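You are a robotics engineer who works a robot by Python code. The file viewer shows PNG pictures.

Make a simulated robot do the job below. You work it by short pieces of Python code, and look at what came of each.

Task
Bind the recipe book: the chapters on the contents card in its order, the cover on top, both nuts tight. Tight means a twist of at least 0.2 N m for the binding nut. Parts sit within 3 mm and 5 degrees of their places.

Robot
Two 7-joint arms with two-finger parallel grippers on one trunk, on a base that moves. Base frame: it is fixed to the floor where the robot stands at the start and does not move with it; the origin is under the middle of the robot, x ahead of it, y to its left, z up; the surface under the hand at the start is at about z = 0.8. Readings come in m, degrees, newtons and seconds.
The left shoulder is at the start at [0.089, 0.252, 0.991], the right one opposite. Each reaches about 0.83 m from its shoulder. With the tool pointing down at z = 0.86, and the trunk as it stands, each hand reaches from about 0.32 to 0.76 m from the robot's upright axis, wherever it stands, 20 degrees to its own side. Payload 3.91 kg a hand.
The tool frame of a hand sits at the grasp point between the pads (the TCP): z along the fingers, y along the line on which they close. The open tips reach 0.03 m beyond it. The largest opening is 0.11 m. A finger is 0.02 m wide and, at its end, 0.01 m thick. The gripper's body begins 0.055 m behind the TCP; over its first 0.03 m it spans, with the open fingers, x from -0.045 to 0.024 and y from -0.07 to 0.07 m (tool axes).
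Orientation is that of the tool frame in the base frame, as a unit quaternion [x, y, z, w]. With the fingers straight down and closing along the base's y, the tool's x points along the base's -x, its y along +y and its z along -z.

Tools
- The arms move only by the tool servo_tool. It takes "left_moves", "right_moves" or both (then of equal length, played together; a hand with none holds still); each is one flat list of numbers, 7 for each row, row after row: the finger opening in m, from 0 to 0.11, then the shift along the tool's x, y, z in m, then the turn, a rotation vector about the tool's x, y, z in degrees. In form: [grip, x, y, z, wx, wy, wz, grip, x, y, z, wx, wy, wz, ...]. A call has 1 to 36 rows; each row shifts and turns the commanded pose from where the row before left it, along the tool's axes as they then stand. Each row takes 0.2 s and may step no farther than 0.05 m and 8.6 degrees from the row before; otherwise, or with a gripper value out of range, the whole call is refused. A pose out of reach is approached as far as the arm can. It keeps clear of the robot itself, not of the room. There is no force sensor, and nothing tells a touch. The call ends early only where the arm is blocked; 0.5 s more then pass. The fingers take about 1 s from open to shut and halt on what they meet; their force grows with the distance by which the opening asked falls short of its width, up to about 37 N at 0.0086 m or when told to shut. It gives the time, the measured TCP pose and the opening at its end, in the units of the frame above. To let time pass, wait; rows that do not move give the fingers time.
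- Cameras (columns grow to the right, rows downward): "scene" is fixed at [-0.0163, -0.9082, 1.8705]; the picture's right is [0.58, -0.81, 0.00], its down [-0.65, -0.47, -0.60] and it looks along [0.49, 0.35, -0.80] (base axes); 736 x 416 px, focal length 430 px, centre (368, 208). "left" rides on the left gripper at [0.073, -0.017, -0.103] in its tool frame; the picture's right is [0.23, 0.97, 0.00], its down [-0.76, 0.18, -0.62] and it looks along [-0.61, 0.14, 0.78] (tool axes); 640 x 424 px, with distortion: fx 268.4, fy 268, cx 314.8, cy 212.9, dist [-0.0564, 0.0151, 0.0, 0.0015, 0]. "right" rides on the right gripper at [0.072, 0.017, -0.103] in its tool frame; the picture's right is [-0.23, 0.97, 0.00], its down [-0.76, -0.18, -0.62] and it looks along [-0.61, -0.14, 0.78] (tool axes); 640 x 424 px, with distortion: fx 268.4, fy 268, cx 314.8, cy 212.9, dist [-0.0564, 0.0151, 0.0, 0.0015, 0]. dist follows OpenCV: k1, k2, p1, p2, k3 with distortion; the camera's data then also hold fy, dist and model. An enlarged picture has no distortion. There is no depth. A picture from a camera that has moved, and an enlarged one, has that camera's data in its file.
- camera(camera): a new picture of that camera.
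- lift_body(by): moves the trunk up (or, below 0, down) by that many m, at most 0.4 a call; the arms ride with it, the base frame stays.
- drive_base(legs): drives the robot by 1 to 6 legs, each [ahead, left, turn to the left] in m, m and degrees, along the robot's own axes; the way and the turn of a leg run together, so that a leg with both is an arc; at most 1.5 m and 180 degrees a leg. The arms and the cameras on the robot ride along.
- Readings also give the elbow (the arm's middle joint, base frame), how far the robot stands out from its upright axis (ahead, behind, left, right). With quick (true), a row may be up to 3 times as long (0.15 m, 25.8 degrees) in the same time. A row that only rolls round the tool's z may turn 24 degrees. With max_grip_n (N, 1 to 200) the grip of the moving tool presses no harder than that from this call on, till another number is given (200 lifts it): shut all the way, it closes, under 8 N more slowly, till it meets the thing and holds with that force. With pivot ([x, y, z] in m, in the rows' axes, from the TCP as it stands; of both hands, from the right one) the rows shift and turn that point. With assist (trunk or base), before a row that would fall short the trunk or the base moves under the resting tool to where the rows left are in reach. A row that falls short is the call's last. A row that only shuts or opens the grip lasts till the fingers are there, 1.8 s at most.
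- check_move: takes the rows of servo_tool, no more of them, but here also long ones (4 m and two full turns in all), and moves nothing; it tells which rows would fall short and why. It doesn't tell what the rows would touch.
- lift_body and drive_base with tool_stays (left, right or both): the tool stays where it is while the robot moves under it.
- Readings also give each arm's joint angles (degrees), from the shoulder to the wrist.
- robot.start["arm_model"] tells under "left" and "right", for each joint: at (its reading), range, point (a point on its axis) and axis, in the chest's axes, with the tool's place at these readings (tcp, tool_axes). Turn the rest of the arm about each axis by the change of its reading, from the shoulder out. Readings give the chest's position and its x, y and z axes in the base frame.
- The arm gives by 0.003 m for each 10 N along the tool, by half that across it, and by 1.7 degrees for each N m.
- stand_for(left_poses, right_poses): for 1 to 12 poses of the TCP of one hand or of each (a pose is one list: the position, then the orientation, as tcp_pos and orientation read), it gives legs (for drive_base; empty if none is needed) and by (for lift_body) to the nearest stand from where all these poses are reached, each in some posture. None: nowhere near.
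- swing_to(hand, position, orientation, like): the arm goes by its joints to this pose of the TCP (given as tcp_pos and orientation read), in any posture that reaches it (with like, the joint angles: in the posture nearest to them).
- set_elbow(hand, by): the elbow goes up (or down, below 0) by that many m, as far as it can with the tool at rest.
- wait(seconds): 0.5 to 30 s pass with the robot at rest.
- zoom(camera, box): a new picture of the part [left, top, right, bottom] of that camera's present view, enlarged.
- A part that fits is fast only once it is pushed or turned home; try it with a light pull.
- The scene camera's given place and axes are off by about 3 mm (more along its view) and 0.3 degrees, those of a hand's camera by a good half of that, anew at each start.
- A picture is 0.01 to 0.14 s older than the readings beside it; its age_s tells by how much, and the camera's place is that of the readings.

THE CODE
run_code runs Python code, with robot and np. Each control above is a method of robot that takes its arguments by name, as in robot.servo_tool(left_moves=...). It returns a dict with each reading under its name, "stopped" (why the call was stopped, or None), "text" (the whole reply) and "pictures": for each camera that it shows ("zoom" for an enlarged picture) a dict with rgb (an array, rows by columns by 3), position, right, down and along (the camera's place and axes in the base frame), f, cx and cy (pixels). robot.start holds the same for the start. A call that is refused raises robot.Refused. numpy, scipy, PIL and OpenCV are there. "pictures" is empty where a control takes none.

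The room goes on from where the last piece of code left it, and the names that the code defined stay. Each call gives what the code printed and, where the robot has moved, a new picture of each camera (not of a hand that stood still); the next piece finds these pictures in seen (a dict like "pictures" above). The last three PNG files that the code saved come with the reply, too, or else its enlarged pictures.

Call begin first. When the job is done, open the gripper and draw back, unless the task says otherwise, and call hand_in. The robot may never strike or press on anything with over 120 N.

Request:
begin()

```text
The code runs in /workdir/runs/start0.
time_s: 0.0
left_tcp_pos: [0.5296, 0.1361, 1.0546]
left_orientation: [-0.001, 1.0, 0.0, 0.001]
left_width: 0.1102
left_joint angles: [146.4, 25.4, -74.8, 82.6, 106.6, -115.2, 63.5]
left_elbow: [0.3814, 0.3703, 1.1066]
right_tcp_pos: [0.3751, -0.3281, 1.0695]
right_orientation: [0.0, 1.0, 0.0, 0.002]
right_width: 0.11
right_joint angles: [32.9, 128.0, 33.3, 114.1, 136.1, -95.6, 39.3]
right_elbow: [0.1273, -0.5024, 1.2043]
trunk travel left (down, up): [-0.25, 0.264]
robot x, y, heading: [0.0002, 0.0015, -0.1]
stands out: [0.579, 0.321, 0.444, 0.585]
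chest position: [0.073, -0.0003, 1.0034]
chest axes: [[0.8068, 0.0, -0.5908], [0.0, 1.0, 0.0], [0.5908, 0.0, 0.8068]]
at 0 s; pictures: scene, right, left
```

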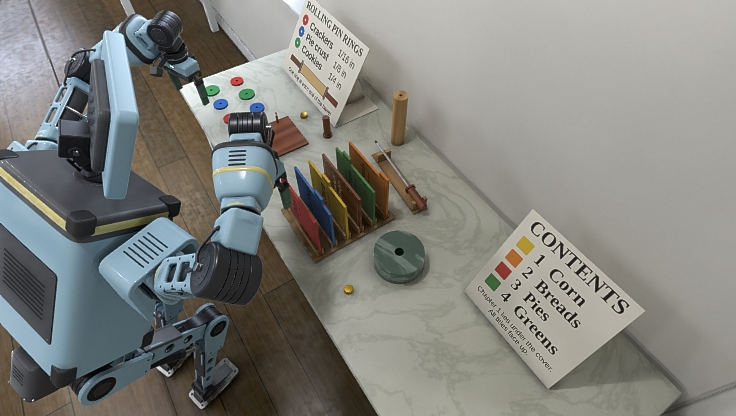

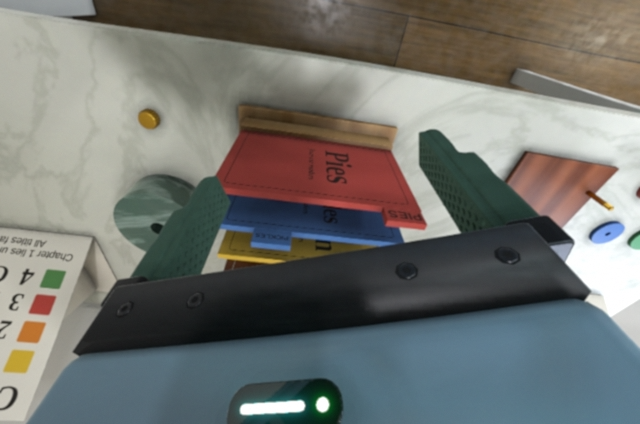

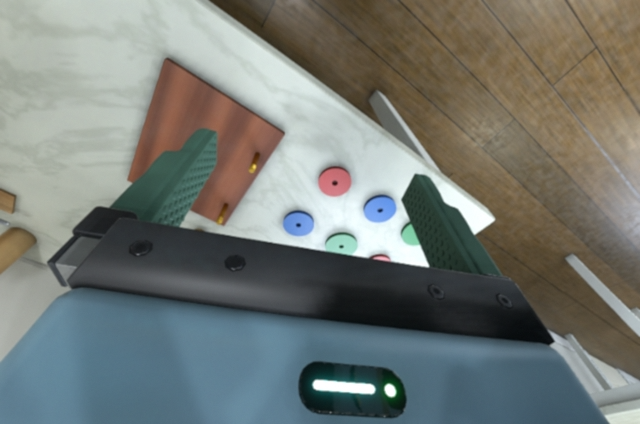

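```python
from PIL import Image
import cv2
print(robot.start.keys())
print(robot.start['arm_model'])
def save(p,name):
    Image.fromarray(p['rgb']).save(name)
for i,b in enumerate([[460,200,660,400],[270,120,440,280],[190,60,350,170]]):
    r=robot.zoom(camera='scene',box=b)
    p=r['pictures']['zoom']
    print({k:v for k,v in p.items() if k!='rgb'},p['rgb'].shape)
    save(p,f'z{i}.png')
```

```text
dict_keys(['stopped', 'text', 'time_s', 'left_tcp_pos', 'left_orientation', 'left_width', 'left_joint angles', 'left_elbow', 'right_tcp_pos', 'right_orientation', 'right_width', 'right_joint angles', 'right_elbow', 'trunk travel left (down, up)', 'robot x, y, heading', 'stands out', 'chest position', 'chest axes', 'pictures', 'arm_model'])
{'left': {'at': [146.41, 25.44, -74.85, 82.59, 106.62, -115.17, 63.45], 'range': [[-66.0, 170.0], [-23.0, 147.0], [-147.0, 147.0], [2.0, 144.0], [-164.0, 164.0], [-115.0, 115.0], [-172.0, 172.0]], 'point': [[0.02, 0.182, 0.0], [0.02, 0.252, 0.0], [0.0699, 0.2949, 0.0751], [0.1866, 0.3688, 0.2651], [0.2089, 0.3054, 0.3428], [0.2248, 0.1364, 0.4646], [0.2573, 0.1364, 0.4202]], 'axis': [[0.0, -1.0, 0.0], [-0.833, 0.0, 0.5532], [-0.4996, -0.4296, -0.7523], [0.8662, -0.2361, -0.4405], [-0.0759, 0.809, -0.5829], [-0.7211, -0.4483, -0.5283], [-0.591, 0.0001, 0.8066]], 'slides': [False, False, False, False, False, False, False], 'tcp': [0.3371, 0.1364, 0.3113], 'tool_axes': [[-0.8066, -0.0015, -0.591], [-0.0012, 1.0, -0.001], [0.591, -0.0001, -0.8066]]}, 'right': {'at': [32.94, 128.0, 33.31, 114.1, 136.07, -95.63, 39.33], 'range': [[-66.0, 170.0], [-23.0, 147.0], [-147.0, 147.0], [2.0, 144.0], [-164.0, 164.0], [-115.0, 115.0], [-172.0, 172.0]], 'point': [[0.02, -0.182, 0.0], [0.02, -0.252, 0.0], [-0.0134, -0.3307, 0.0516], [-0.0774, -0.5041, 0.1965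], [-0.0256, -0.4596, 0.2733], [0.0918, -0.3279, 0.3851], [0.1244, -0.3279, 0.3408]], 'axis': [[0.0, -1.0, 0.0], [-0.8392, 0.0, -0.5438], [-0.3347, -0.7881, 0.5166], [-0.819, 0.5144, 0.254], [0.562, 0.6305, 0.5354], [0.5099, -0.7738, 0.3759], [0.593, -0.0004, -0.8052]], 'slides': [False, False, False, False, False, False, False], 'tcp': [0.2045, -0.328, 0.2321], 'tool_axes': [[-0.8052, 0.0004, -0.593], [0.0006, 1.0, -0.0001], [0.593, -0.0004, -0.8052]]}}
{'position': array([-0.0163, -0.9082,  1.8705]), 'right': array([ 0.5821, -0.8131,  0.    ]), 'down': array([-0.6514, -0.4664, -0.5984]), 'along': array([ 0.4866,  0.3484, -0.8012]), 'f': 895.1, 'cx': -29.4, 'cy': 16.6, 'age_s': 0.037} (416, 736, 3)
{'position': array([-0.0163, -0.9082,  1.8705]), 'right': array([ 0.5821, -0.8131,  0.    ]), 'down': array([-0.6514, -0.4664, -0.5984]), 'along': array([ 0.4866,  0.3484, -0.8012]), 'f': 1118.8, 'cx': 401.8, 'cy': 228.8, 'age_s': 0.037} (416, 736, 3)
{'position': array([-0.0163, -0.9082,  1.8705]), 'right': array([ 0.5821, -0.8131,  0.    ]), 'down': array([-0.6514, -0.4664, -0.5984]), 'along': array([ 0.4866,  0.3484, -0.8012]), 'f': 1627.4, 'cx': 738.6, 'cy': 559.7, 'age_s': 0.037} (416, 736, 3)
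at 0 s; pictures: z0.png, z1.png, z2.png
```

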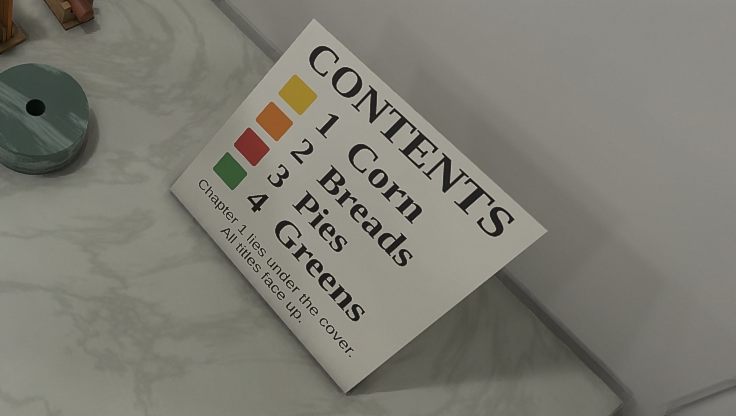

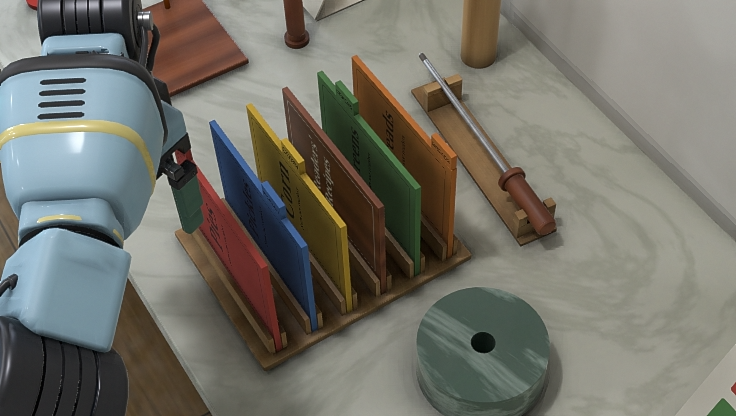

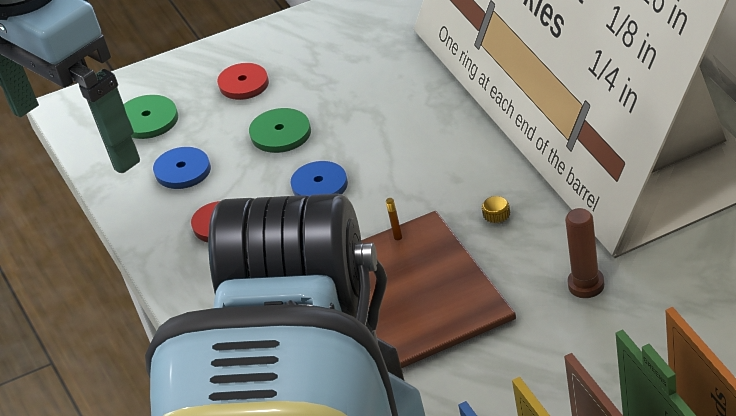

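```python
for i,(c,b) in enumerate([('scene',[275,135,398,265]),('right',[200,90,440,280]),('left',[110,40,320,240])]):
    r=robot.zoom(camera=c,box=b)
    p=r['pictures']['zoom']
    print({k:v for k,v in p.items() if k!='rgb'},p['rgb'].shape)
    save(p,f'z{i}.png')
print({k:{kk:vv for kk,vv in v.items() if kk!='rgb'} for k,v in robot.start['pictures'].items()})
```

```text
{'position': array([-0.0163, -0.9082,  1.8705]), 'right': array([ 0.5821, -0.8131,  0.    ]), 'down': array([-0.6514, -0.4664, -0.5984]), 'along': array([ 0.4866,  0.3484, -0.8012]), 'f': 1377.0, 'cx': 468.8, 'cy': 233.6, 'age_s': 0.037} (416, 736, 3)
{'position': array([ 0.3024, -0.3124,  1.1729]), 'right': array([ 2.268e-01,  9.739e-01, -1.000e-04]), 'down': array([ 0.7594, -0.1769,  0.6261]), 'along': array([ 0.6098, -0.142 , -0.7797]), 'f': 584.4, 'cx': 308.9, 'cy': 273.8, 'age_s': 0.045} (422, 640, 3)
{'position': array([0.4566, 0.1189, 1.1587]), 'right': array([-2.279e-01,  9.737e-01, -3.000e-04]), 'down': array([0.7607, 0.1782, 0.6241]), 'along': array([ 0.6077,  0.1421, -0.7813]), 'f': 541.0, 'cx': 531.4, 'cy': 365.9, 'age_s': 0.044} (422, 640, 3)
{'scene': {'position': array([-0.0163, -0.9082,  1.8705]), 'right': array([ 0.5821, -0.8131,  0.    ]), 'down': array([-0.6514, -0.4664, -0.5984]), 'along': array([ 0.4866,  0.3484, -0.8012]), 'f': 430.3, 'cx': 368.0, 'cy': 208.0, 'age_s': 0.037}, 'right': {'position': array([ 0.3024, -0.3124,  1.1729]), 'right': array([ 2.268e-01,  9.739e-01, -1.000e-04]), 'down': array([ 0.7594, -0.1769,  0.6261]), 'along': array([ 0.6098, -0.142 , -0.7797]), 'f': 268.4, 'cx': 314.8, 'cy': 212.9, 'fy': 268.0, 'dist': array([-0.0564,  0.0151,  0.    ,  0.0015,  0.    ]), 'model': 'radial', 'age_s': 0.045}, 'left': {'position': array([0.4566, 0.1189, 1.1587]), 'right':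 array([-2.279e-01,  9.737e-01, -3.000e-04]), 'down': array([0.7607, 0.1782, 0.6241]), 'along': array([ 0.6077,  0.1421, -0.7813]), 'f': 268.4, 'cx': 314.8, 'cy': 212.9, 'fy': 268.0, 'dist': array([-0.0564,  0.0151,  0.    ,  0.0015,  0.    ]), 'model': 'radial', 'age_s': 0.044}}
at 0 s; pictures: z0.png, z1.png, z2.png
```

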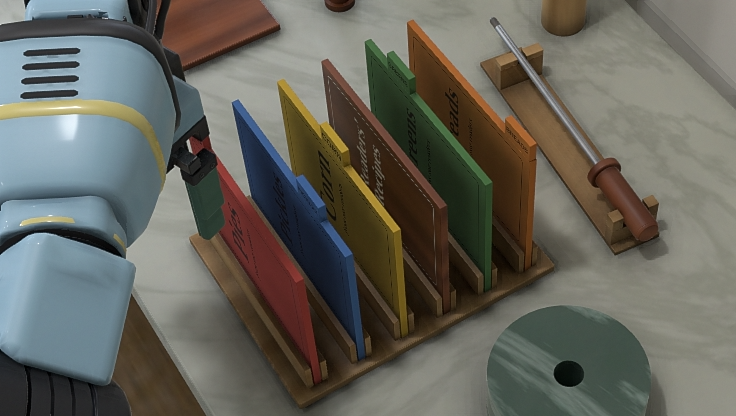

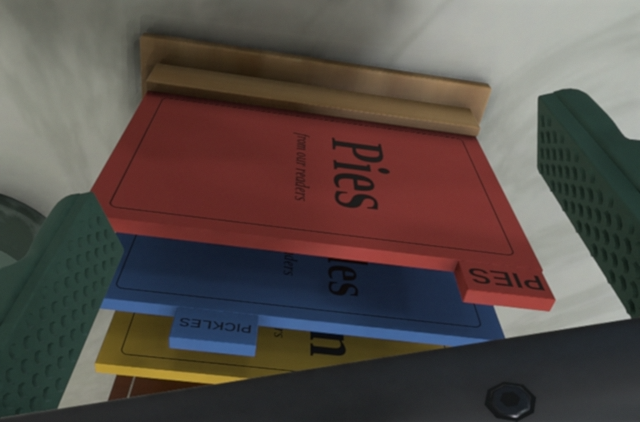

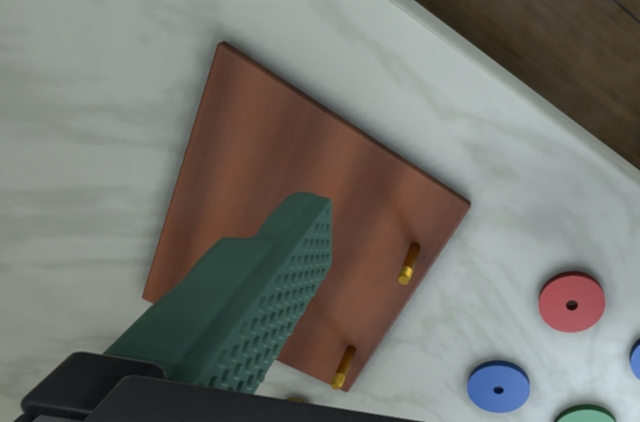

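```python
from scipy.spatial.transform import Rotation as Rot
np.set_printoptions(precision=4,suppress=True,linewidth=150)
def ray(p,uv):
    u,v=uv
    if 'dist' in p and p.get('dist') is not None:
        K=np.array([[p['f'],0,p['cx']],[0,p.get('fy',p['f']),p['cy']],[0,0,1.]])
        xy=cv2.undistortPointsIter(np.array([[[u,v]]],float),K,np.array(p['dist'],float),None,None,(3,50,1e-9))[0,0]
        x,y=xy
    else:
        x=(u-p['cx'])/p['f'];y=(v-p['cy'])/p.get('fy',p['f'])
    d=np.array(p['along'])+x*np.array(p['right'])+y*np.array(p['down'])
    return np.array(p['position']),d/np.linalg.norm(d)
def onz(p,uv,z):
    o,d=ray(p,uv);return o+d*(z-o[2])/d[2]
def onplane(p,uv,p0,n):
    o,d=ray(p,uv);return o+d*np.dot(np.array(p0)-o,n)/np.dot(d,n)
def proj(p,X):
    X=np.atleast_2d(X)-np.array(p['position'])
    c=np.stack([X@np.array(p['right']),X@np.array(p['down']),X@np.array(p['along'])],1)
    if 'dist' in p and p.get('dist') is not None:
        K=np.array([[p['f'],0,p['cx']],[0,p.get('fy',p['f']),p['cy']],[0,0,1.]])
        return cv2.projectPoints(c,np.zeros(3),np.zeros(3),K,np.array(p['dist'],float))[0][:,0]
    return np.stack([p['cx']+p['f']*c[:,0]/c[:,2],p['cy']+p.get('fy',p['f'])*c[:,1]/c[:,2]],1)
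def tri(obs):
    A=np.zeros((3,3));b=np.zeros(3);rs=[]
    for p,uv in obs:
        o,d=ray(p,uv);M=np.eye(3)-np.outer(d,d);A+=M;b+=M@o;rs.append((o,M))
    X=np.linalg.solve(A,b)
    return X,[round(float(np.linalg.norm(M@(X-o))),4) for o,M in rs]
S=robot.start['pictures']
sc,L,Rr=S['scene'],S['left'],S['right']
print('board', [onz(L,uv,0.806) for uv in [(167,58),(285,132),(224,225),(128,179)]])
print('scene board', [onz(sc,uv,0.806) for uv in [(287,116),(308,143)]])
print('nut', onz(sc,(304,115),0.81), onz(sc,(349,289),0.81), tri([(sc,(349,289)),(Rr,(149,119))]))
print('corner', tri([(sc,(308,143)),(L,(128,179))]), tri([(sc,(287,116)),(L,(224,225))]))
print('rack',[onz(sc,uv,0.806) for uv in [(282,208),(316,262),(395,217)]])
print('handle',onz(sc,(327,135),0.8),'barrel',onz(sc,(398,141),0.8),'disc',onz(sc,(399,254),0.83),'rod',onz(sc,(376,142),0.83),onz(sc,(422,208),0.83))
print('card',[onz(sc,uv,0.8) for uv in [(464,291),(548,388),(336,127),(284,77)]])
print('table',[onz(sc,uv,0.8) for uv in [(181,89),(210,143),(265,230),(380,415),(415,132),(683,390)]])
print('table L',[onz(L,uv,0.8) for uv in [(495,218),(210,0)]], [onz(Rr,uv,0.8) for uv in [(0,10),(639,112)]])
```

```text
board [array([ 0.5431, -0.04  ,  0.806 ]), array([0.6027, 0.1113, 0.806 ]), array([0.7939, 0.0337, 0.806 ]), array([ 0.7315, -0.1179,  0.806 ])]
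scene board [array([0.8   , 0.0423, 0.806 ]), array([ 0.7382, -0.1111,  0.806 ])]
nut [ 0.8373 -0.0083  0.81  ] [ 0.3763 -0.5641  0.81  ] (array([ 0.3736, -0.5643,  0.8111]), [0.0022, 0.0022])
corner (array([ 0.7316, -0.1159,  0.8105]), [0.0028, 0.0028]) (array([0.792, 0.035, 0.812]), [0.0028, 0.0028])
rack [array([ 0.4756, -0.2294,  0.806 ]), array([ 0.3901, -0.4367,  0.806 ]), array([ 0.6502, -0.5319,  0.806 ])]
handle [ 0.8124 -0.1356  0.8   ] barrel [ 0.9341 -0.3573  0.8   ] disc [ 0.5356 -0.6196  0.83  ] rod [ 0.8598 -0.3145  0.83  ] [ 0.7105 -0.5883  0.83  ]
card [array([ 0.5569, -0.8182,  0.8   ]), array([ 0.4496, -1.0984,  0.8   ]), array([ 0.8636, -0.136 ,  0.8   ]), array([0.9716, 0.2143, 0.8   ])]
table [array([0.6805, 0.4907, 0.8   ]), array([0.5428, 0.1722, 0.8   ]), array([ 0.3878, -0.24  ,  0.8   ]), array([ 0.1699, -0.8086,  0.8   ]), array([ 1.0076, -0.3819,  0.8   ]), array([ 0.6307, -1.3591,  0.8   ])]
table L [array([0.674 , 0.4978, 0.8   ]), array([0.4766, 0.0078, 0.8   ])] [array([ 0.2207, -0.6653,  0.8   ]), array([0.5189, 0.1092, 0.8   ])]
at 0 s; pictures: none, as the robot has not moved
```

```python
phi=np.radians(-21.5)
A=np.array([np.cos(phi),np.sin(phi),0]);B=np.array([-np.sin(phi),np.cos(phi),0]);Z=np.array([0,0,1.])
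TM=np.stack([A,B,Z],1)
def W(a,b=None,z=None):
    v=np.array(a,float) if b is None else np.array([a,b,z],float)
    return TM@v
def T(v): return np.array(v)@TM
ST={'r':robot.start}
def upd(r):
    if 'left_tcp_pos' in r or 'right_tcp_pos' in r:
        d=dict(ST['r']);d.update(r);ST['r']=d
    if r.get('stopped'): print('STOPPED',r['stopped'])
    return r
def pose(h):
    r=ST['r'];return np.array(r[h+'_tcp_pos']),Rot.from_quat(r[h+'_orientation']).as_matrix()
GR={'left':0.11,'right':0.11}
def rows_for(p0,R0,wps,grip,ds=0.04,da=7.5):
    rows=[];p,R=p0.copy(),R0.copy()
    for (p1,R1) in wps:
        rv=Rot.from_matrix(R.T@R1).as_rotvec()
        n=max(1,int(np.ceil(np.linalg.norm(p1-p)/ds)),int(np.ceil(np.degrees(np.linalg.norm(rv))/da)))
        dp=(p1-p)/n;dR=Rot.from_rotvec(rv/n).as_matrix()
        for i in range(n):
            rows.append([grip,*(R.T@dp),*np.degrees(rv/n)]);R=R@dR
        p=p1.copy()
    return rows
def flat(rows): return [float(x) for r in rows for x in r]
def show(h=None):
    r=ST['r']
    for hh in ([h] if h else ['left','right']):
        p,R=pose(hh)
        print(hh,'tcp(T)',T(p),'w',r[hh+'_width'],'z',T(R[:,2]),'y',T(R[:,1]),'\n   q',r[hh+'_joint angles'],'elbow',T(r[hh+'_elbow']))
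def path(h,wps,grip=None,ds=0.04,da=7.5,check=False,**kw):
    if grip is not None and not check: GR[h]=grip
    p0,R0=pose(h)
    rows=rows_for(p0,R0,wps,GR[h],ds,da)
    if check:
        r=robot.check_move(**{h+'_moves':flat(rows[:36])});print(len(rows),r['text']);return r
    for i in range(0,len(rows),36):
        r=upd(robot.servo_tool(**{h+'_moves':flat(rows[i:i+36])},**kw))
        if r.get('stopped'): break
    p,R=pose(h);e=T(p-wps[-1][0]);ea=np.degrees(Rot.from_matrix(R@wps[-1][1].T).magnitude())
    print(h,'err mm',np.round(e*1000,1),'deg',round(ea,2))
    return r
def go(h,p,R=None,**kw):
    if R is None: R=pose(h)[1]
    return path(h,[(np.array(p,float),R)],**kw)
def Rzy(z,y):
    z=np.array(z,float);z/=np.linalg.norm(z);y=np.array(y,float);y=y-z*(y@z);y/=np.linalg.norm(y)
    return np.stack([np.cross(y,z),y,z],1)
r=upd(robot.lift_body(by=0.10));print(r['text'])
d=W(0.08,0.03,0)
r=upd(robot.drive_base(legs=[[float(d[0]),float(d[1]),-21.5]]));print(r['text'])
show()
```

```text
time_s: 1.8
left_tcp_pos: [0.53, 0.1377, 1.1542]
left_orientation: [0.0, 1.0, -0.001, -0.002]
left_width: 0.1102
left_joint angles: [141.9, 23.8, -76.3, 77.4, 105.8, -115.1, 59.8]
left_elbow: [0.3663, 0.3576, 1.206]
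right_tcp_pos: [0.376, -0.329, 1.1687]
right_orientation: [0.0, 1.0, -0.001, 0.002]
right_width: 0.11
right_joint angles: [26.4, 131.4, 31.4, 110.7, 137.0, -93.9, 36.1]
right_elbow: [0.117, -0.4903, 1.3178]
trunk travel left (down, up): [-0.35, 0.164]
robot x, y, heading: [0.0002, 0.0015, -0.1]
stands out: [0.581, 0.306, 0.435, 0.573]
chest position: [0.0567, 0.0006, 1.0959]
chest axes: [[0.8591, 0.0, -0.5118], [0.0, 1.0, -0.0001], [0.5118, 0.0001, 0.8591]]
time_s: 3.7
left_tcp_pos: [0.6282, -0.0786, 1.1545]
left_orientation: [0.181, 0.983, -0.002, -0.002]
left_width: 0.1102
left_joint angles: [142.0, 23.7, -76.3, 77.4, 105.8, -115.1, 59.8]
left_elbow: [0.5519, 0.1876, 1.2062]
right_tcp_pos: [0.3183, -0.4577, 1.1695]
right_orientation: [0.181, 0.983, 0.0, 0.003]
right_width: 0.11
right_joint angles: [26.5, 131.4, 31.4, 110.7, 137.1, -93.9, 36.1]
right_elbow: [0.0179, -0.518, 1.3132]
trunk travel left (down, up): [-0.35, 0.165]
robot x, y, heading: [0.0826, -0.0192, -21.0]
stands out: [0.58, 0.306, 0.434, 0.573]
chest position: [0.1363, -0.0369, 1.0955]
chest axes: [[0.8028, -0.3062, -0.5117], [0.3565, 0.9343, 0.0002], [0.478, -0.1825, 0.8592]]
left tcp(T) [0.6133 0.1571 1.1545] w 0.1102 z [-0.0032 -0.0047 -1.    ] y [-0.0111  0.9999 -0.0047] 
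   q [142.0, 23.7, -76.3, 77.4, 105.8, -115.1, 59.8] elbow [0.4447 0.3768 1.2062]
right tcp(T) [ 0.4639 -0.3092  1.1695] w 0.11 z [ 0.0059  0.0012 -1.    ] y [-0.0111  0.9999  0.0011] 
   q [26.5, 131.4, 31.4, 110.7, 137.1, -93.9, 36.1] elbow [ 0.2065 -0.4754  1.3132]
at 4 s; pictures: scene, right, left
```

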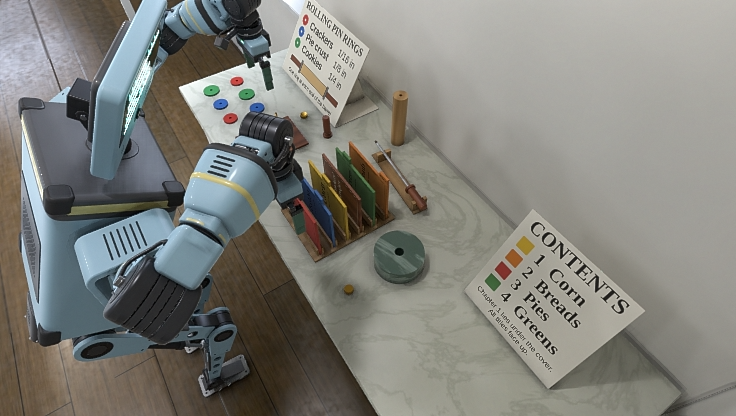

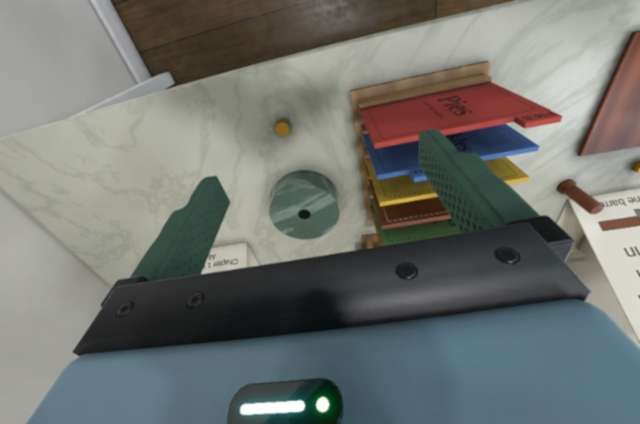

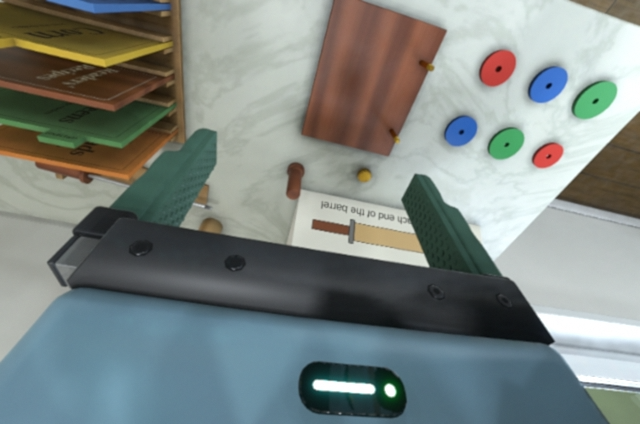

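```python
V={}
def cam(c):
    r=robot.camera(camera=c);return r['pictures'][c]
def zoom_at(c,X,half=53,name=None,base=None):
    p=base if base is not None else cam(c)
    u,v=proj(p,X)[0];H,Wd=p['rgb'].shape[:2];hw=half;hh=half*H/Wd
    u=min(max(u,hw),Wd-hw);v=min(max(v,hh),H-hh)
    r=robot.zoom(camera=c,box=[float(u-hw),float(v-hh),float(u+hw),float(v+hh)])
    z=r['pictures']['zoom']
    if name: V[name]=z;save(z,name+'.png')
    return z
V['L1']=seen['left'];V['R1']=seen['right'];V['S1']=seen['scene']
zoom_at('left',W(0.62,0.27,0.82),half=130,name='L1z')
Rdown=Rzy(-Z,B)
go('left',W(0.50,0.24,1.0),Rdown)
show('left')
V['L2']=cam('left')
zoom_at('left',W(0.62,0.27,0.82),half=130,name='L2z')
```

```text
left err mm [-1.   0.3 -2.5] deg 0.24
left tcp(T) [0.499  0.2403 0.9975] w 0.1102 z [ 0.0023 -0.0016 -1.    ] y [-0.0032  1.     -0.0016] 
   q [138.1, 53.2, -90.7, 123.2, 105.8, -95.1, 70.2] elbow [0.3689 0.5191 1.1524]
at 5 s; pictures: scene, left, L1z.png, L2z.png
```

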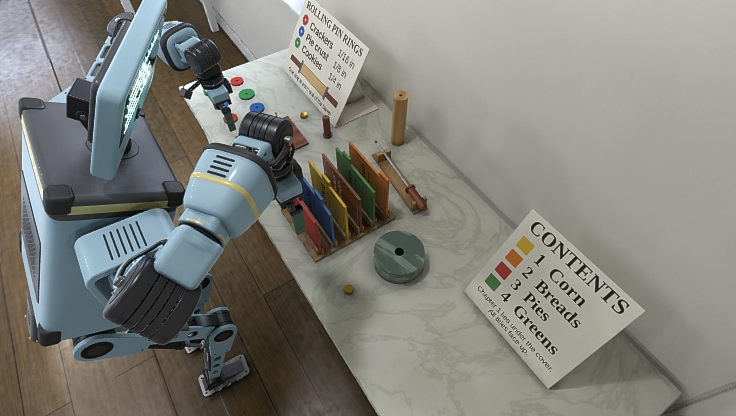

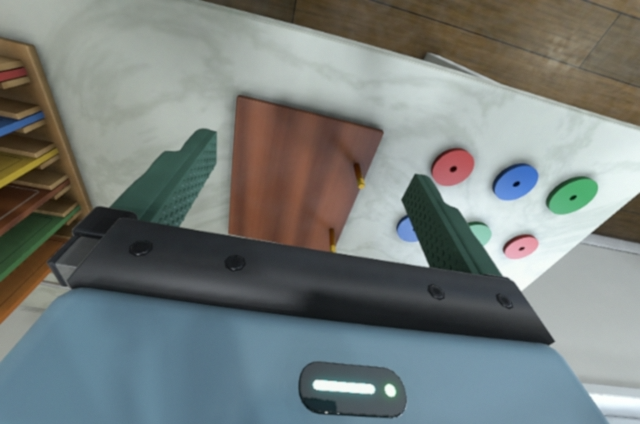

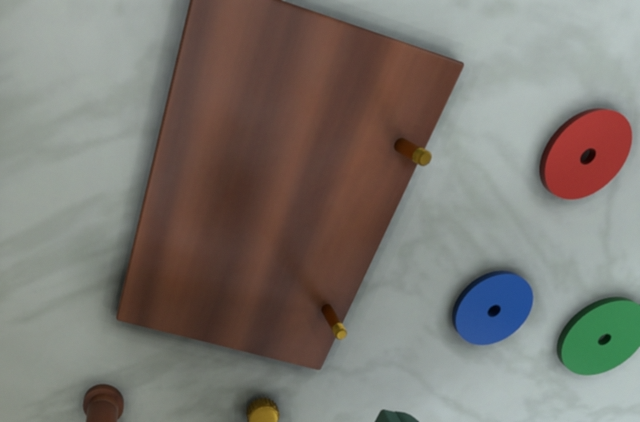

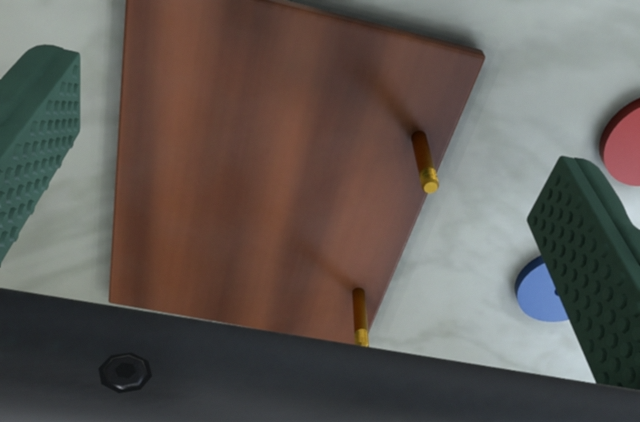

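```python
go('left',W(0.60,0.29,0.95),Rdown)
show('left')
V['L3']=cam('left')
zoom_at('left',W(0.57,0.305,0.835),half=60,name='L3a',base=V['L3'])
zoom_at('left',W(0.68,0.305,0.835),half=60,name='L3b',base=V['L3'])
zoom_at('left',W(0.63,0.26,0.82),half=200,name='L3c',base=V['L3'])
```

```text
left err mm [3.5 0.1 2.4] deg 0.31
left tcp(T) [0.6035 0.2901 0.9524] w 0.1102 z [ 0.002   0.0004 -1.    ] y [0.005  1.     0.0004] 
   q [131.1, 50.3, -95.2, 101.3, 97.3, -91.7, 50.0] elbow [0.3847 0.5066 1.1304]
at 7 s; pictures: scene, left, L3a.png, L3b.png, L3c.png
```

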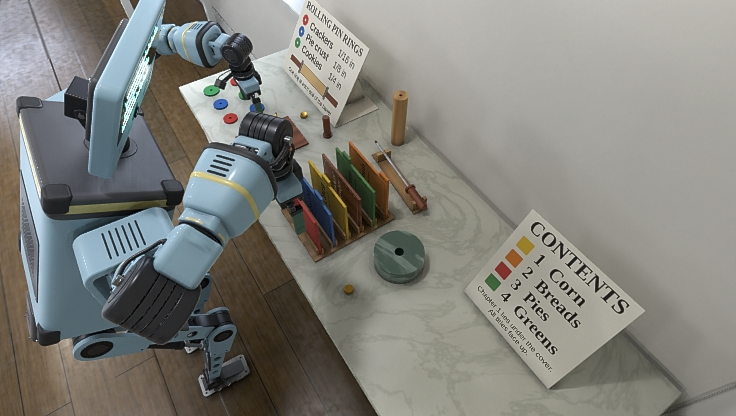

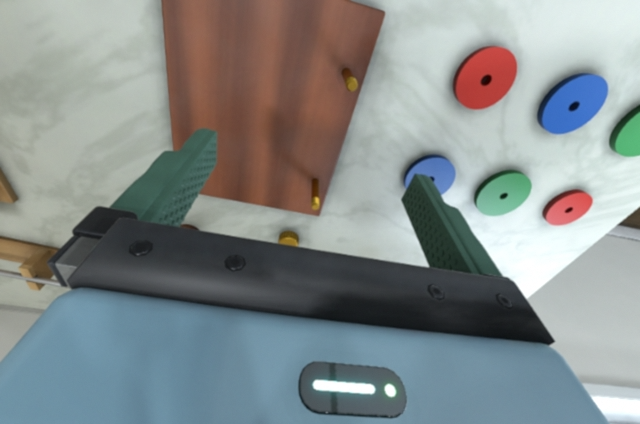

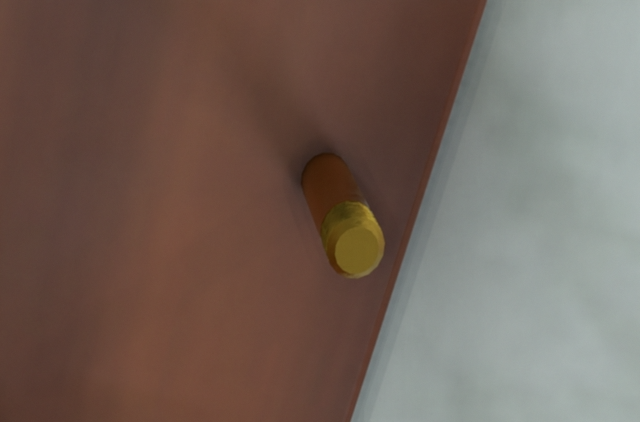

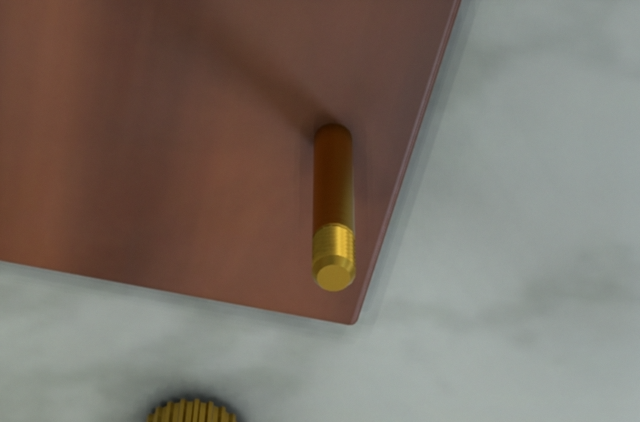

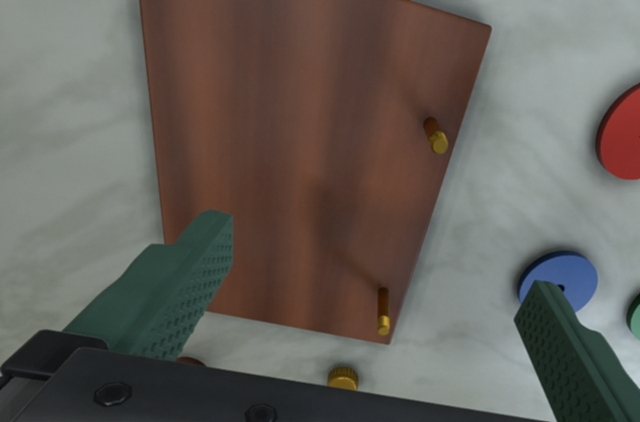

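```python
r=upd(robot.wait(seconds=0.5));show('left')
p=cam('left');print(T(p['position']),T(V['L3']['position']),T(V['L3a']['position']),T(V['L3c']['position']))
print(T(V['L2']['position']),T(V['L2z']['position']))
for nm,obs in [('tip near',[('L1z',(424,157)),('L2z',(431,187)),('L3a',(357,250))]),('tip far',[('L1z',(341,334)),('L3b',(333,277))]),
  ('corner NL',[('L1z',(463,63)),('L2z',(484,53)),('L3c',(491,27))]),('corner FL',[('L1z',(321,369)),('L3b',(355,324))]),('corner FR',[('L1z',(118,320)),('L2z',(110,302))])]:
    X,res=tri([(V[k],uv) for k,uv in obs]);print(nm,T(X),res)
print(robot.camera(camera='left')['text'])
```

```text
left tcp(T) [0.6037 0.29   0.9521] w 0.1102 z [ 0.002   0.0004 -1.    ] y [0.005  1.     0.0004] 
   q [131.1, 50.3, -95.2, 101.4, 97.3, -91.7, 50.1] elbow [0.3847 0.5066 1.1304]
[0.5308 0.2725 1.0567] [0.5308 0.2725 1.0571] [0.5308 0.2725 1.0571] [0.5308 0.2725 1.0571]
[0.4256 0.2237 1.1023] [0.4256 0.2237 1.1023]
tip near [0.5684 0.3076 0.8579] [0.0017, 0.0011, 0.0007]
tip far [0.6775 0.3063 0.8574] [0.0008, 0.0008]
corner NL [0.5214 0.3246 0.8081] [0.0006, 0.0004, 0.0005]
corner FL [0.7233 0.3222 0.8116] [0.0005, 0.0005]
corner FR [0.7228 0.1598 0.8108] [0.0005, 0.0005]
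taken
at 7 s; pictures: scene
```

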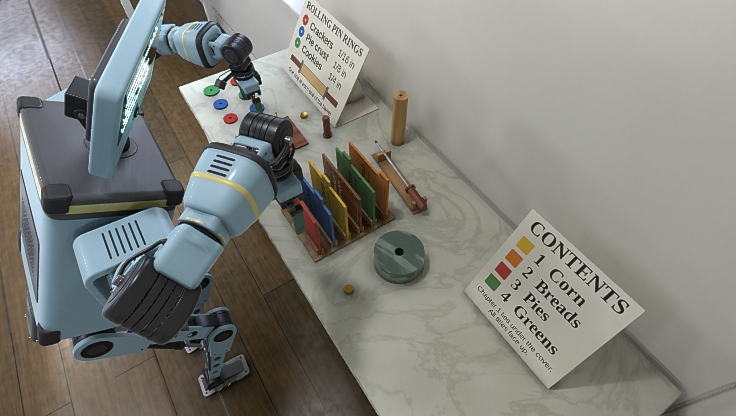

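```python
for i in range(2):
    r=upd(robot.servo_tool(left_moves=[0.11,0,0,0,0,0,0]));print(T(pose('left')[0]),r['time_s'])
for i in range(3):
    r=go('left',W(0.60,0.29,0.95),Rdown);print(T(pose('left')[0]),r['time_s'])
print(r['text'])
r=go('left',W(0.60,0.29,0.96),Rdown);print(T(pose('left')[0]))
r=go('left',W(0.60,0.28,0.96),Rdown);print(T(pose('left')[0]))
r=go('left',W(0.61,0.28,0.96),Rdown);print(T(pose('left')[0]))
print(r['pictures'].keys())
```

```text
[0.6036 0.29   0.9521] 7.4
[0.6036 0.2901 0.952 ] 7.7
left err mm [-0.3  0.7  1.1] deg 0.32
[0.5997 0.2907 0.9511] 8.3
left err mm [ 0.1  0.8 -0.2] deg 0.21
[0.6001 0.2908 0.9498] 8.8
left err mm [-0.3 -2.3  0.1] deg 0.21
[0.5997 0.2877 0.9501] 9.2
time_s: 9.2
left_tcp_pos: [0.6634, 0.0479, 0.9501]
left_orientation: [0.188, 0.982, 0.0, -0.001]
left_width: 0.1102
left_joint angles: [130.8, 50.8, -95.1, 102.7, 97.0, -91.5, 50.9]
left_elbow: [0.5438, 0.3343, 1.1289]
right_tcp_pos: [0.3183, -0.4575, 1.1697]
right_orientation: [0.181, 0.983, 0.0, 0.003]
right_width: 0.11
right_joint angles: [26.1, 131.3, 31.2, 111.2, 136.8, -93.4, 36.3]
right_elbow: [0.0213, -0.5184, 1.3173]
left joints allow a turn about the tool's z of: [220.0, -120.0]
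trunk travel left (down, up): [-0.354, 0.161]
robot x, y, heading: [0.0828, -0.0192, -21.0]
stands out: [0.569, 0.305, 0.561, 0.573]
chest position: [0.1366, -0.0376, 1.0999]
chest axes: [[0.8049, -0.3074, -0.5076], [0.3568, 0.9342, 0.0], [0.4742, -0.1811, 0.8616]]
left err mm [-1.2  0.8 -0.1] deg 0.7
[0.5988 0.2908 0.9599]
left err mm [-1.2 -1.2 -2.6] deg 0.24
[0.5988 0.2788 0.9574]
left err mm [1.1 0.8 3. ] deg 0.18
[0.6111 0.2808 0.963 ]
dict_keys([])
at 11 s; pictures: scene, left
```

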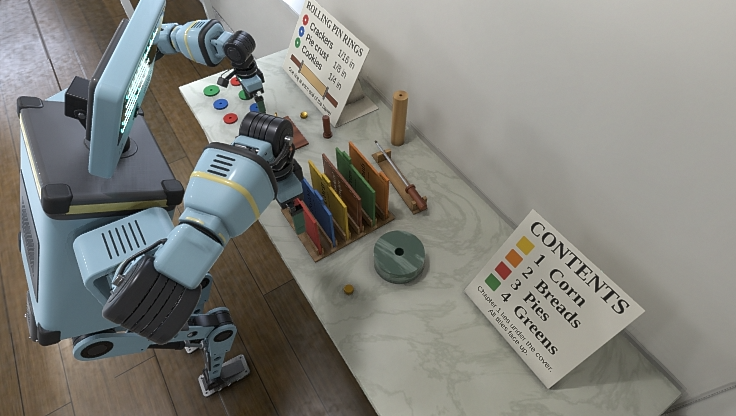

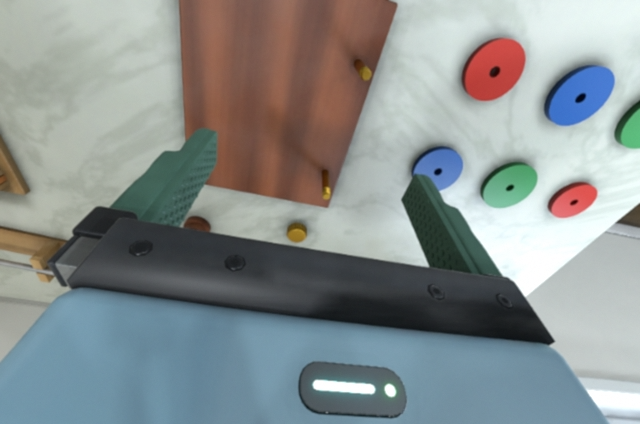

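```python
CMD={h:pose(h) for h in ['left','right']}
HIST={'left':[],'right':[]}
def sync(h):
    CMD[h]=pose(h);HIST[h]=[]
def path(h,wps,grip=None,ds=0.04,da=7.5,check=False,quiet=False,**kw):
    if grip is not None and not check: GR[h]=grip
    p0,R0=CMD[h]
    rows=rows_for(p0,R0,wps,GR[h],ds,da)
    if check:
        r=robot.check_move(**{h+'_moves':flat(rows[:36])});print(len(rows),r['text']);return r
    for i in range(0,len(rows),36):
        r=upd(robot.servo_tool(**{h+'_moves':flat(rows[i:i+36])},**kw))
        if r.get('stopped'): break
    p,R=pose(h);e=T(p-wps[-1][0]);ea=np.degrees(T(Rot.from_matrix(R@wps[-1][1].T).as_rotvec()))
    if not quiet: print(h,'at',T(p),'err mm',np.round(e*1000,1),'deg',np.round(ea,2),'w',r[h+'_width'])
    if r.get('stopped') or np.linalg.norm(e)>0.012:
        print('RESYNC',r['text']);sync(h)
    else:
        CMD[h]=(wps[-1][0].copy(),wps[-1][1].copy());HIST[h].append(np.r_[e*1000,ea])
    return r
def go(h,p,R=None,**kw):
    if R is None: R=CMD[h][1]
    return path(h,[(np.array(p,float),R)],**kw)
def tipcent(z,X,rad=40):
    u,v=proj(z,X)[0];im=z['rgb'].astype(float)
    m=((im[...,0]-im[...,2])>55)&(im[...,1]>0.72*im[...,0])
    yy,xx=np.nonzero(m);k=(xx-u)**2+(yy-v)**2<rad**2*4
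    return np.array([xx[k].mean(),yy[k].mean()]),k.sum()
for i in range(6):
    go('left',W(0.60,0.28,0.95)+W(*(0.01*np.array([(1,0,0),(0,1,0),(0,0,1),(-1,0,0),(0,-1,0),(1,1,1)][i]))),Rdown,quiet=True)
    go('left',W(0.60,0.28,0.95),Rdown)
    z=robot.zoom(camera='left',box=[310,40,430,120])['pictures']['zoom']
    c,n=tipcent(z,W(0.568,0.307,0.857));print('   px',c,n,'pred',proj(z,W(0.568,0.307,0.857))[0])
print(np.mean(HIST['left'],0),np.std(HIST['left'],0))
```

```text
left at [0.6002 0.2795 0.9503] err mm [ 0.2 -0.5  0.3] deg [-0.27  0.18  0.18] w 0.1102
   px [294.4706 284.2077] 2922 pred [298.1409 277.8804]
left at [0.5998 0.2799 0.9504] err mm [-0.2 -0.1  0.4] deg [-0.27  0.18  0.18] w 0.1102
   px [289.062  287.1543] 3131 pred [286.1855 285.493 ]
left at [0.6    0.279  0.9497] err mm [-0.  -1.  -0.3] deg [-0.29  0.29  0.18] w 0.1102
   px [293.9996 294.4853] 2798 pred [289.0493 288.1948]
left at [0.598  0.2778 0.9492] err mm [-2.  -2.2 -0.8] deg [-0.29  0.29  0.18] w 0.1102
   px [299.835  303.5335] 3018 pred [298.7164 301.3199]
left at [0.5999 0.2787 0.9502] err mm [-0.1 -1.3  0.2] deg [-0.29  0.29  0.18] w 0.1102
   px [296.3336 298.4995] 2989 pred [306.8021 289.5064]
left at [0.5976 0.2784 0.9495] err mm [-2.4 -1.6 -0.5] deg [-0.29  0.29  0.18] w 0.1102
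   px [301.1454 301.7468] 2923 pred [300.3937 296.2754]
[-0.7108 -0.8831  0.1417 -0.2932  0.265   0.1927] [1.0763 0.992  0.4329 0.034  0.0481 0.0311]
at 19 s; pictures: scene, left, 048_zoom.png, 051_zoom.png, 054_zoom.png
```

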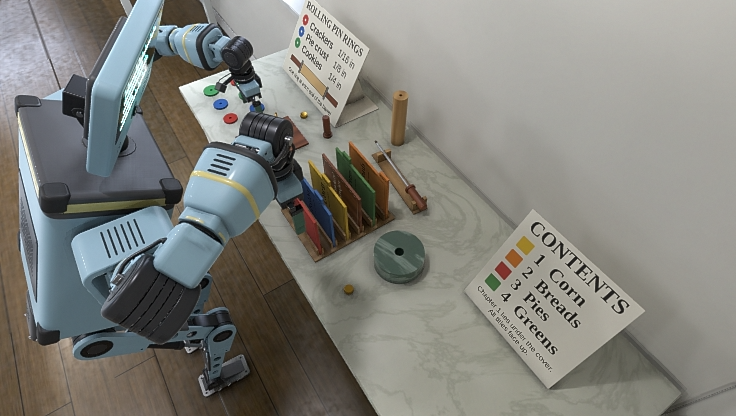

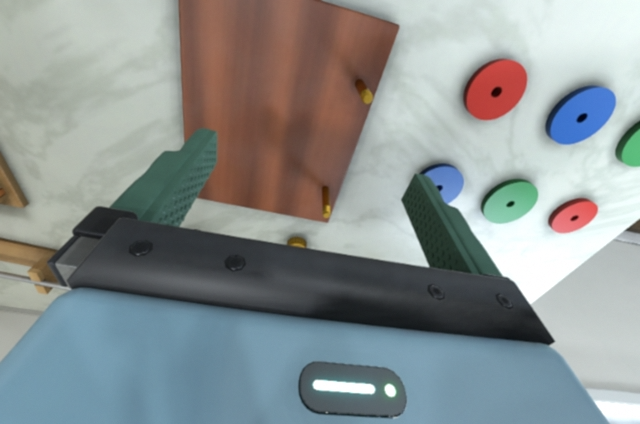

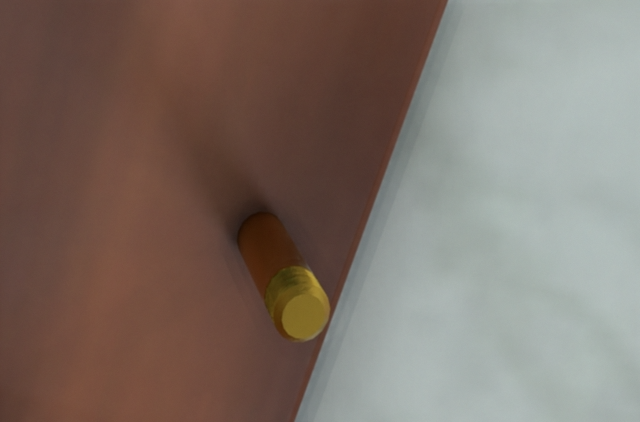

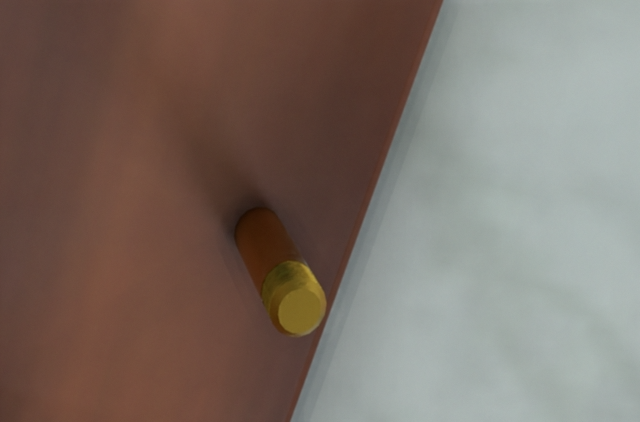

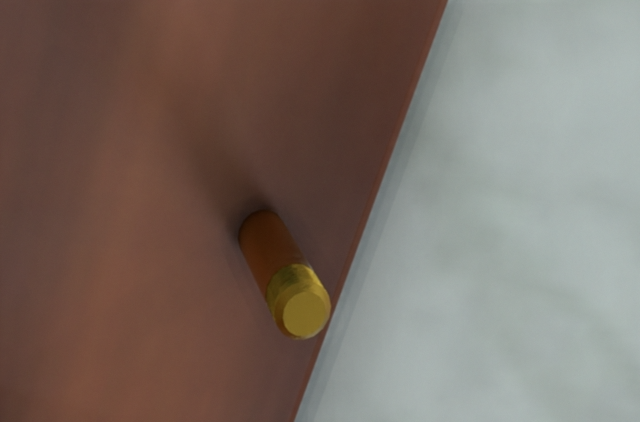

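```python
go('left',W(0.52,0.33,1.05),Rdown)
go('right',W(0.58,-0.20,1.10),Rdown)
show('right')
V['R2']=cam('right')
zoom_at('right',W(0.66,-0.16,0.95),half=200,name='R2z',base=V['R2'])
go('right',W(0.68,-0.26,1.10),Rdown)
show('right')
V['R3']=cam('right')
zoom_at('right',W(0.70,-0.17,0.95),half=200,name='R3z',base=V['R3'])
```

```text
left at [0.5181 0.3297 1.0521] err mm [-1.9 -0.3  2.1] deg [-0.36  0.05  0.07] w 0.1102
right at [ 0.5804 -0.1988  1.0997] err mm [ 0.4  1.2 -0.3] deg [-0.11 -0.02 -0.06] w 0.11
right tcp(T) [ 0.5804 -0.1988  1.0997] w 0.11 z [ 0.0004 -0.002  -1.    ] y [ 0.0011  1.     -0.002 ] 
   q [-11.6, 142.3, 58.9, 97.5, 125.8, -87.9, 49.4] elbow [ 0.3603 -0.418   1.2795]
right at [ 0.6826 -0.2639  1.0988] err mm [ 2.6 -3.9 -1.2] deg [0.23 0.04 0.07] w 0.11
right tcp(T) [ 0.6826 -0.2639  1.0988] w 0.11 z [-0.0007  0.0039 -1.    ] y [-0.0012  1.      0.0039] 
   q [-22.1, 146.7, 60.2, 69.8, 121.0, -94.2, 30.0] elbow [ 0.4016 -0.395   1.2512]
at 22 s; pictures: scene, right, left, R2z.png, R3z.png
```

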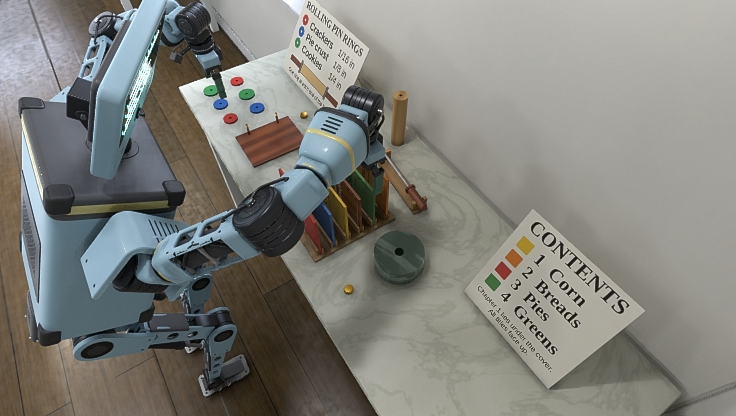

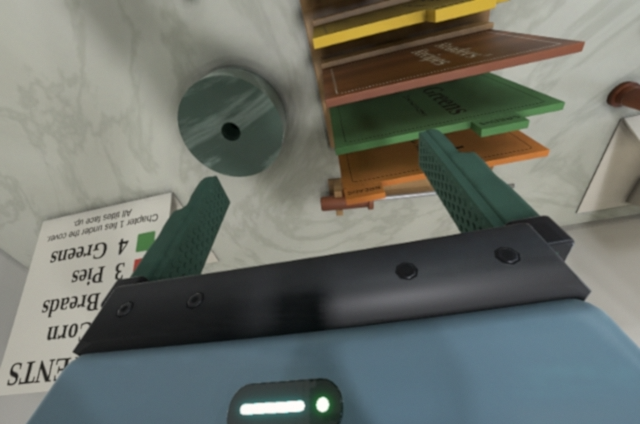

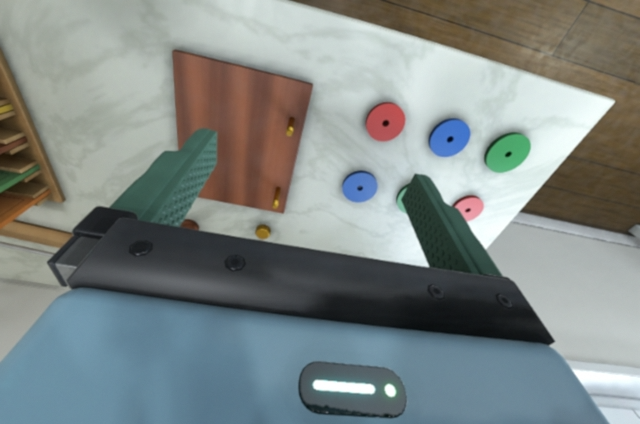

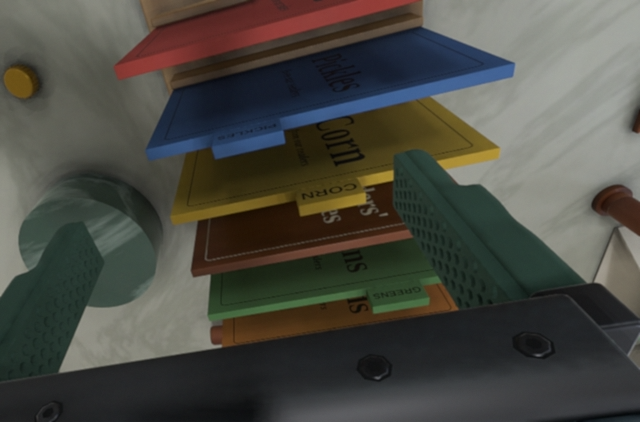

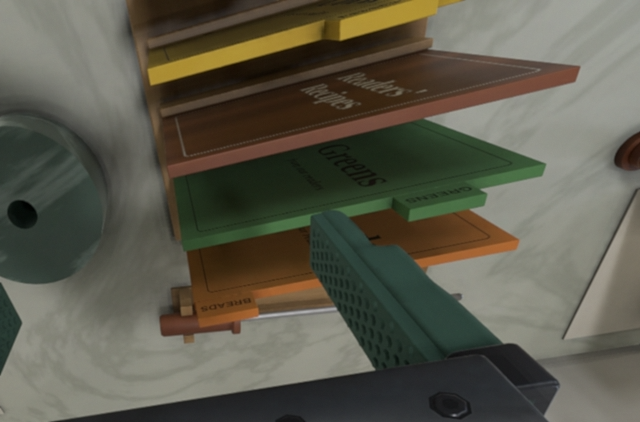

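```python
def tr(nm,obs):
    X,res=tri([(V[k],uv) for k,uv in obs]);print(nm,T(X),res);return X
# top right (-b) corner, front edge and back edge
tr('yellow R front',[('R2z',(171,215)),('R3z',(147,69))])
tr('yellow R back',[('R2z',(172,224)),('R3z',(149,85))])
tr('cover R front',[('R2z',(191,267)),('R3z',(168,165))])
tr('cover R back',[('R2z',(192,276)),('R3z',(170,179))])
tr('green R front',[('R2z',(208,312)),('R3z',(181,240))])
tr('green R back',[('R2z',(209,320)),('R3z',(183,251))])
tr('green tab R front',[('R2z',(372,306)),('R3z',(409,209))])
tr('green tab L front',[('R2z',(430,298)),('R3z',(487,194))])
for zt in [0.96,0.965,0.97]:
    print(zt)
    for nm,k,uv in [('red R f','R2z',(114,66)),('red R b','R2z',(116,80)),('blue R f','R2z',(146,150)),('blue L f','R2z',(514,63)),('yel L f','R2z',(499,148)),('yel L b','R2z',(499,158)),('cover L f','R3z',(580,66)),('green L f','R3z',(546,163)),('green L b','R3z',(543,176)),('orange L f','R3z',(519,239)),('orange L b','R3z',(517,249))]:
        print('  ',nm,T(onz(V[k],uv,zt)))
```

```text
yellow R front [ 0.6287 -0.2546  0.9664] [0.0006, 0.0006]
yellow R back [ 0.6351 -0.2555  0.9674] [0.0002, 0.0002]
cover R front [ 0.6748 -0.2543  0.9641] [0.0002, 0.0002]
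cover R back [ 0.6816 -0.255   0.9664] [0.0006, 0.0006]
green R front [ 0.7214 -0.2549  0.9631] [0.0004, 0.0004]
green R back [ 0.7273 -0.2552  0.9666] [0.0001, 0.0001]
green tab R front [ 0.7195 -0.1323  0.9887] [0.0001, 0.0001]
green tab L front [ 0.7206 -0.0932  0.9885] [0.0003, 0.0003]
0.96
   red R f [ 0.5387 -0.2567  0.96  ]
   red R b [ 0.5454 -0.2584  0.96  ]
   blue R f [ 0.5861 -0.2565  0.96  ]
   blue L f [ 0.5859 -0.048   0.96  ]
   yel L f [ 0.6333 -0.048   0.96  ]
   yel L b [ 0.64  -0.047  0.96 ]
   cover L f [ 0.6765 -0.0451  0.96  ]
   green L f [ 0.7236 -0.045   0.96  ]
   green L b [ 0.7312 -0.0441  0.96  ]
   orange L f [ 0.7709 -0.0452  0.96  ]
   orange L b [ 0.7782 -0.0442  0.96  ]
0.965
   red R f [ 0.5381 -0.2552  0.965 ]
   red R b [ 0.5446 -0.2569  0.965 ]
   blue R f [ 0.5845 -0.2549  0.965 ]
   blue L f [ 0.5843 -0.0507  0.965 ]
   yel L f [ 0.6307 -0.0508  0.965 ]
   yel L b [ 0.6373 -0.0498  0.965 ]
   cover L f [ 0.6751 -0.0493  0.965 ]
   green L f [ 0.7213 -0.0492  0.965 ]
   green L b [ 0.7287 -0.0484  0.965 ]
   orange L f [ 0.7676 -0.0494  0.965 ]
   orange L b [ 0.7747 -0.0484  0.965 ]
0.97
   red R f [ 0.5374 -0.2536  0.97  ]
   red R b [ 0.5439 -0.2553  0.97  ]
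   blue R f [ 0.5829 -0.2534  0.97  ]
   blue L f [ 0.5827 -0.0535  0.97  ]
   yel L f [ 0.6281 -0.0536  0.97  ]
   yel L b [ 0.6345 -0.0526  0.97  ]
   cover L f [ 0.6738 -0.0535  0.97  ]
   green L f [ 0.7189 -0.0534  0.97  ]
   green L b [ 0.7261 -0.0526  0.97  ]
   orange L f [ 0.7642 -0.0536  0.97  ]
   orange L b [ 0.7713 -0.0526  0.97  ]
at 22 s; pictures: none, as the robot has not moved
```

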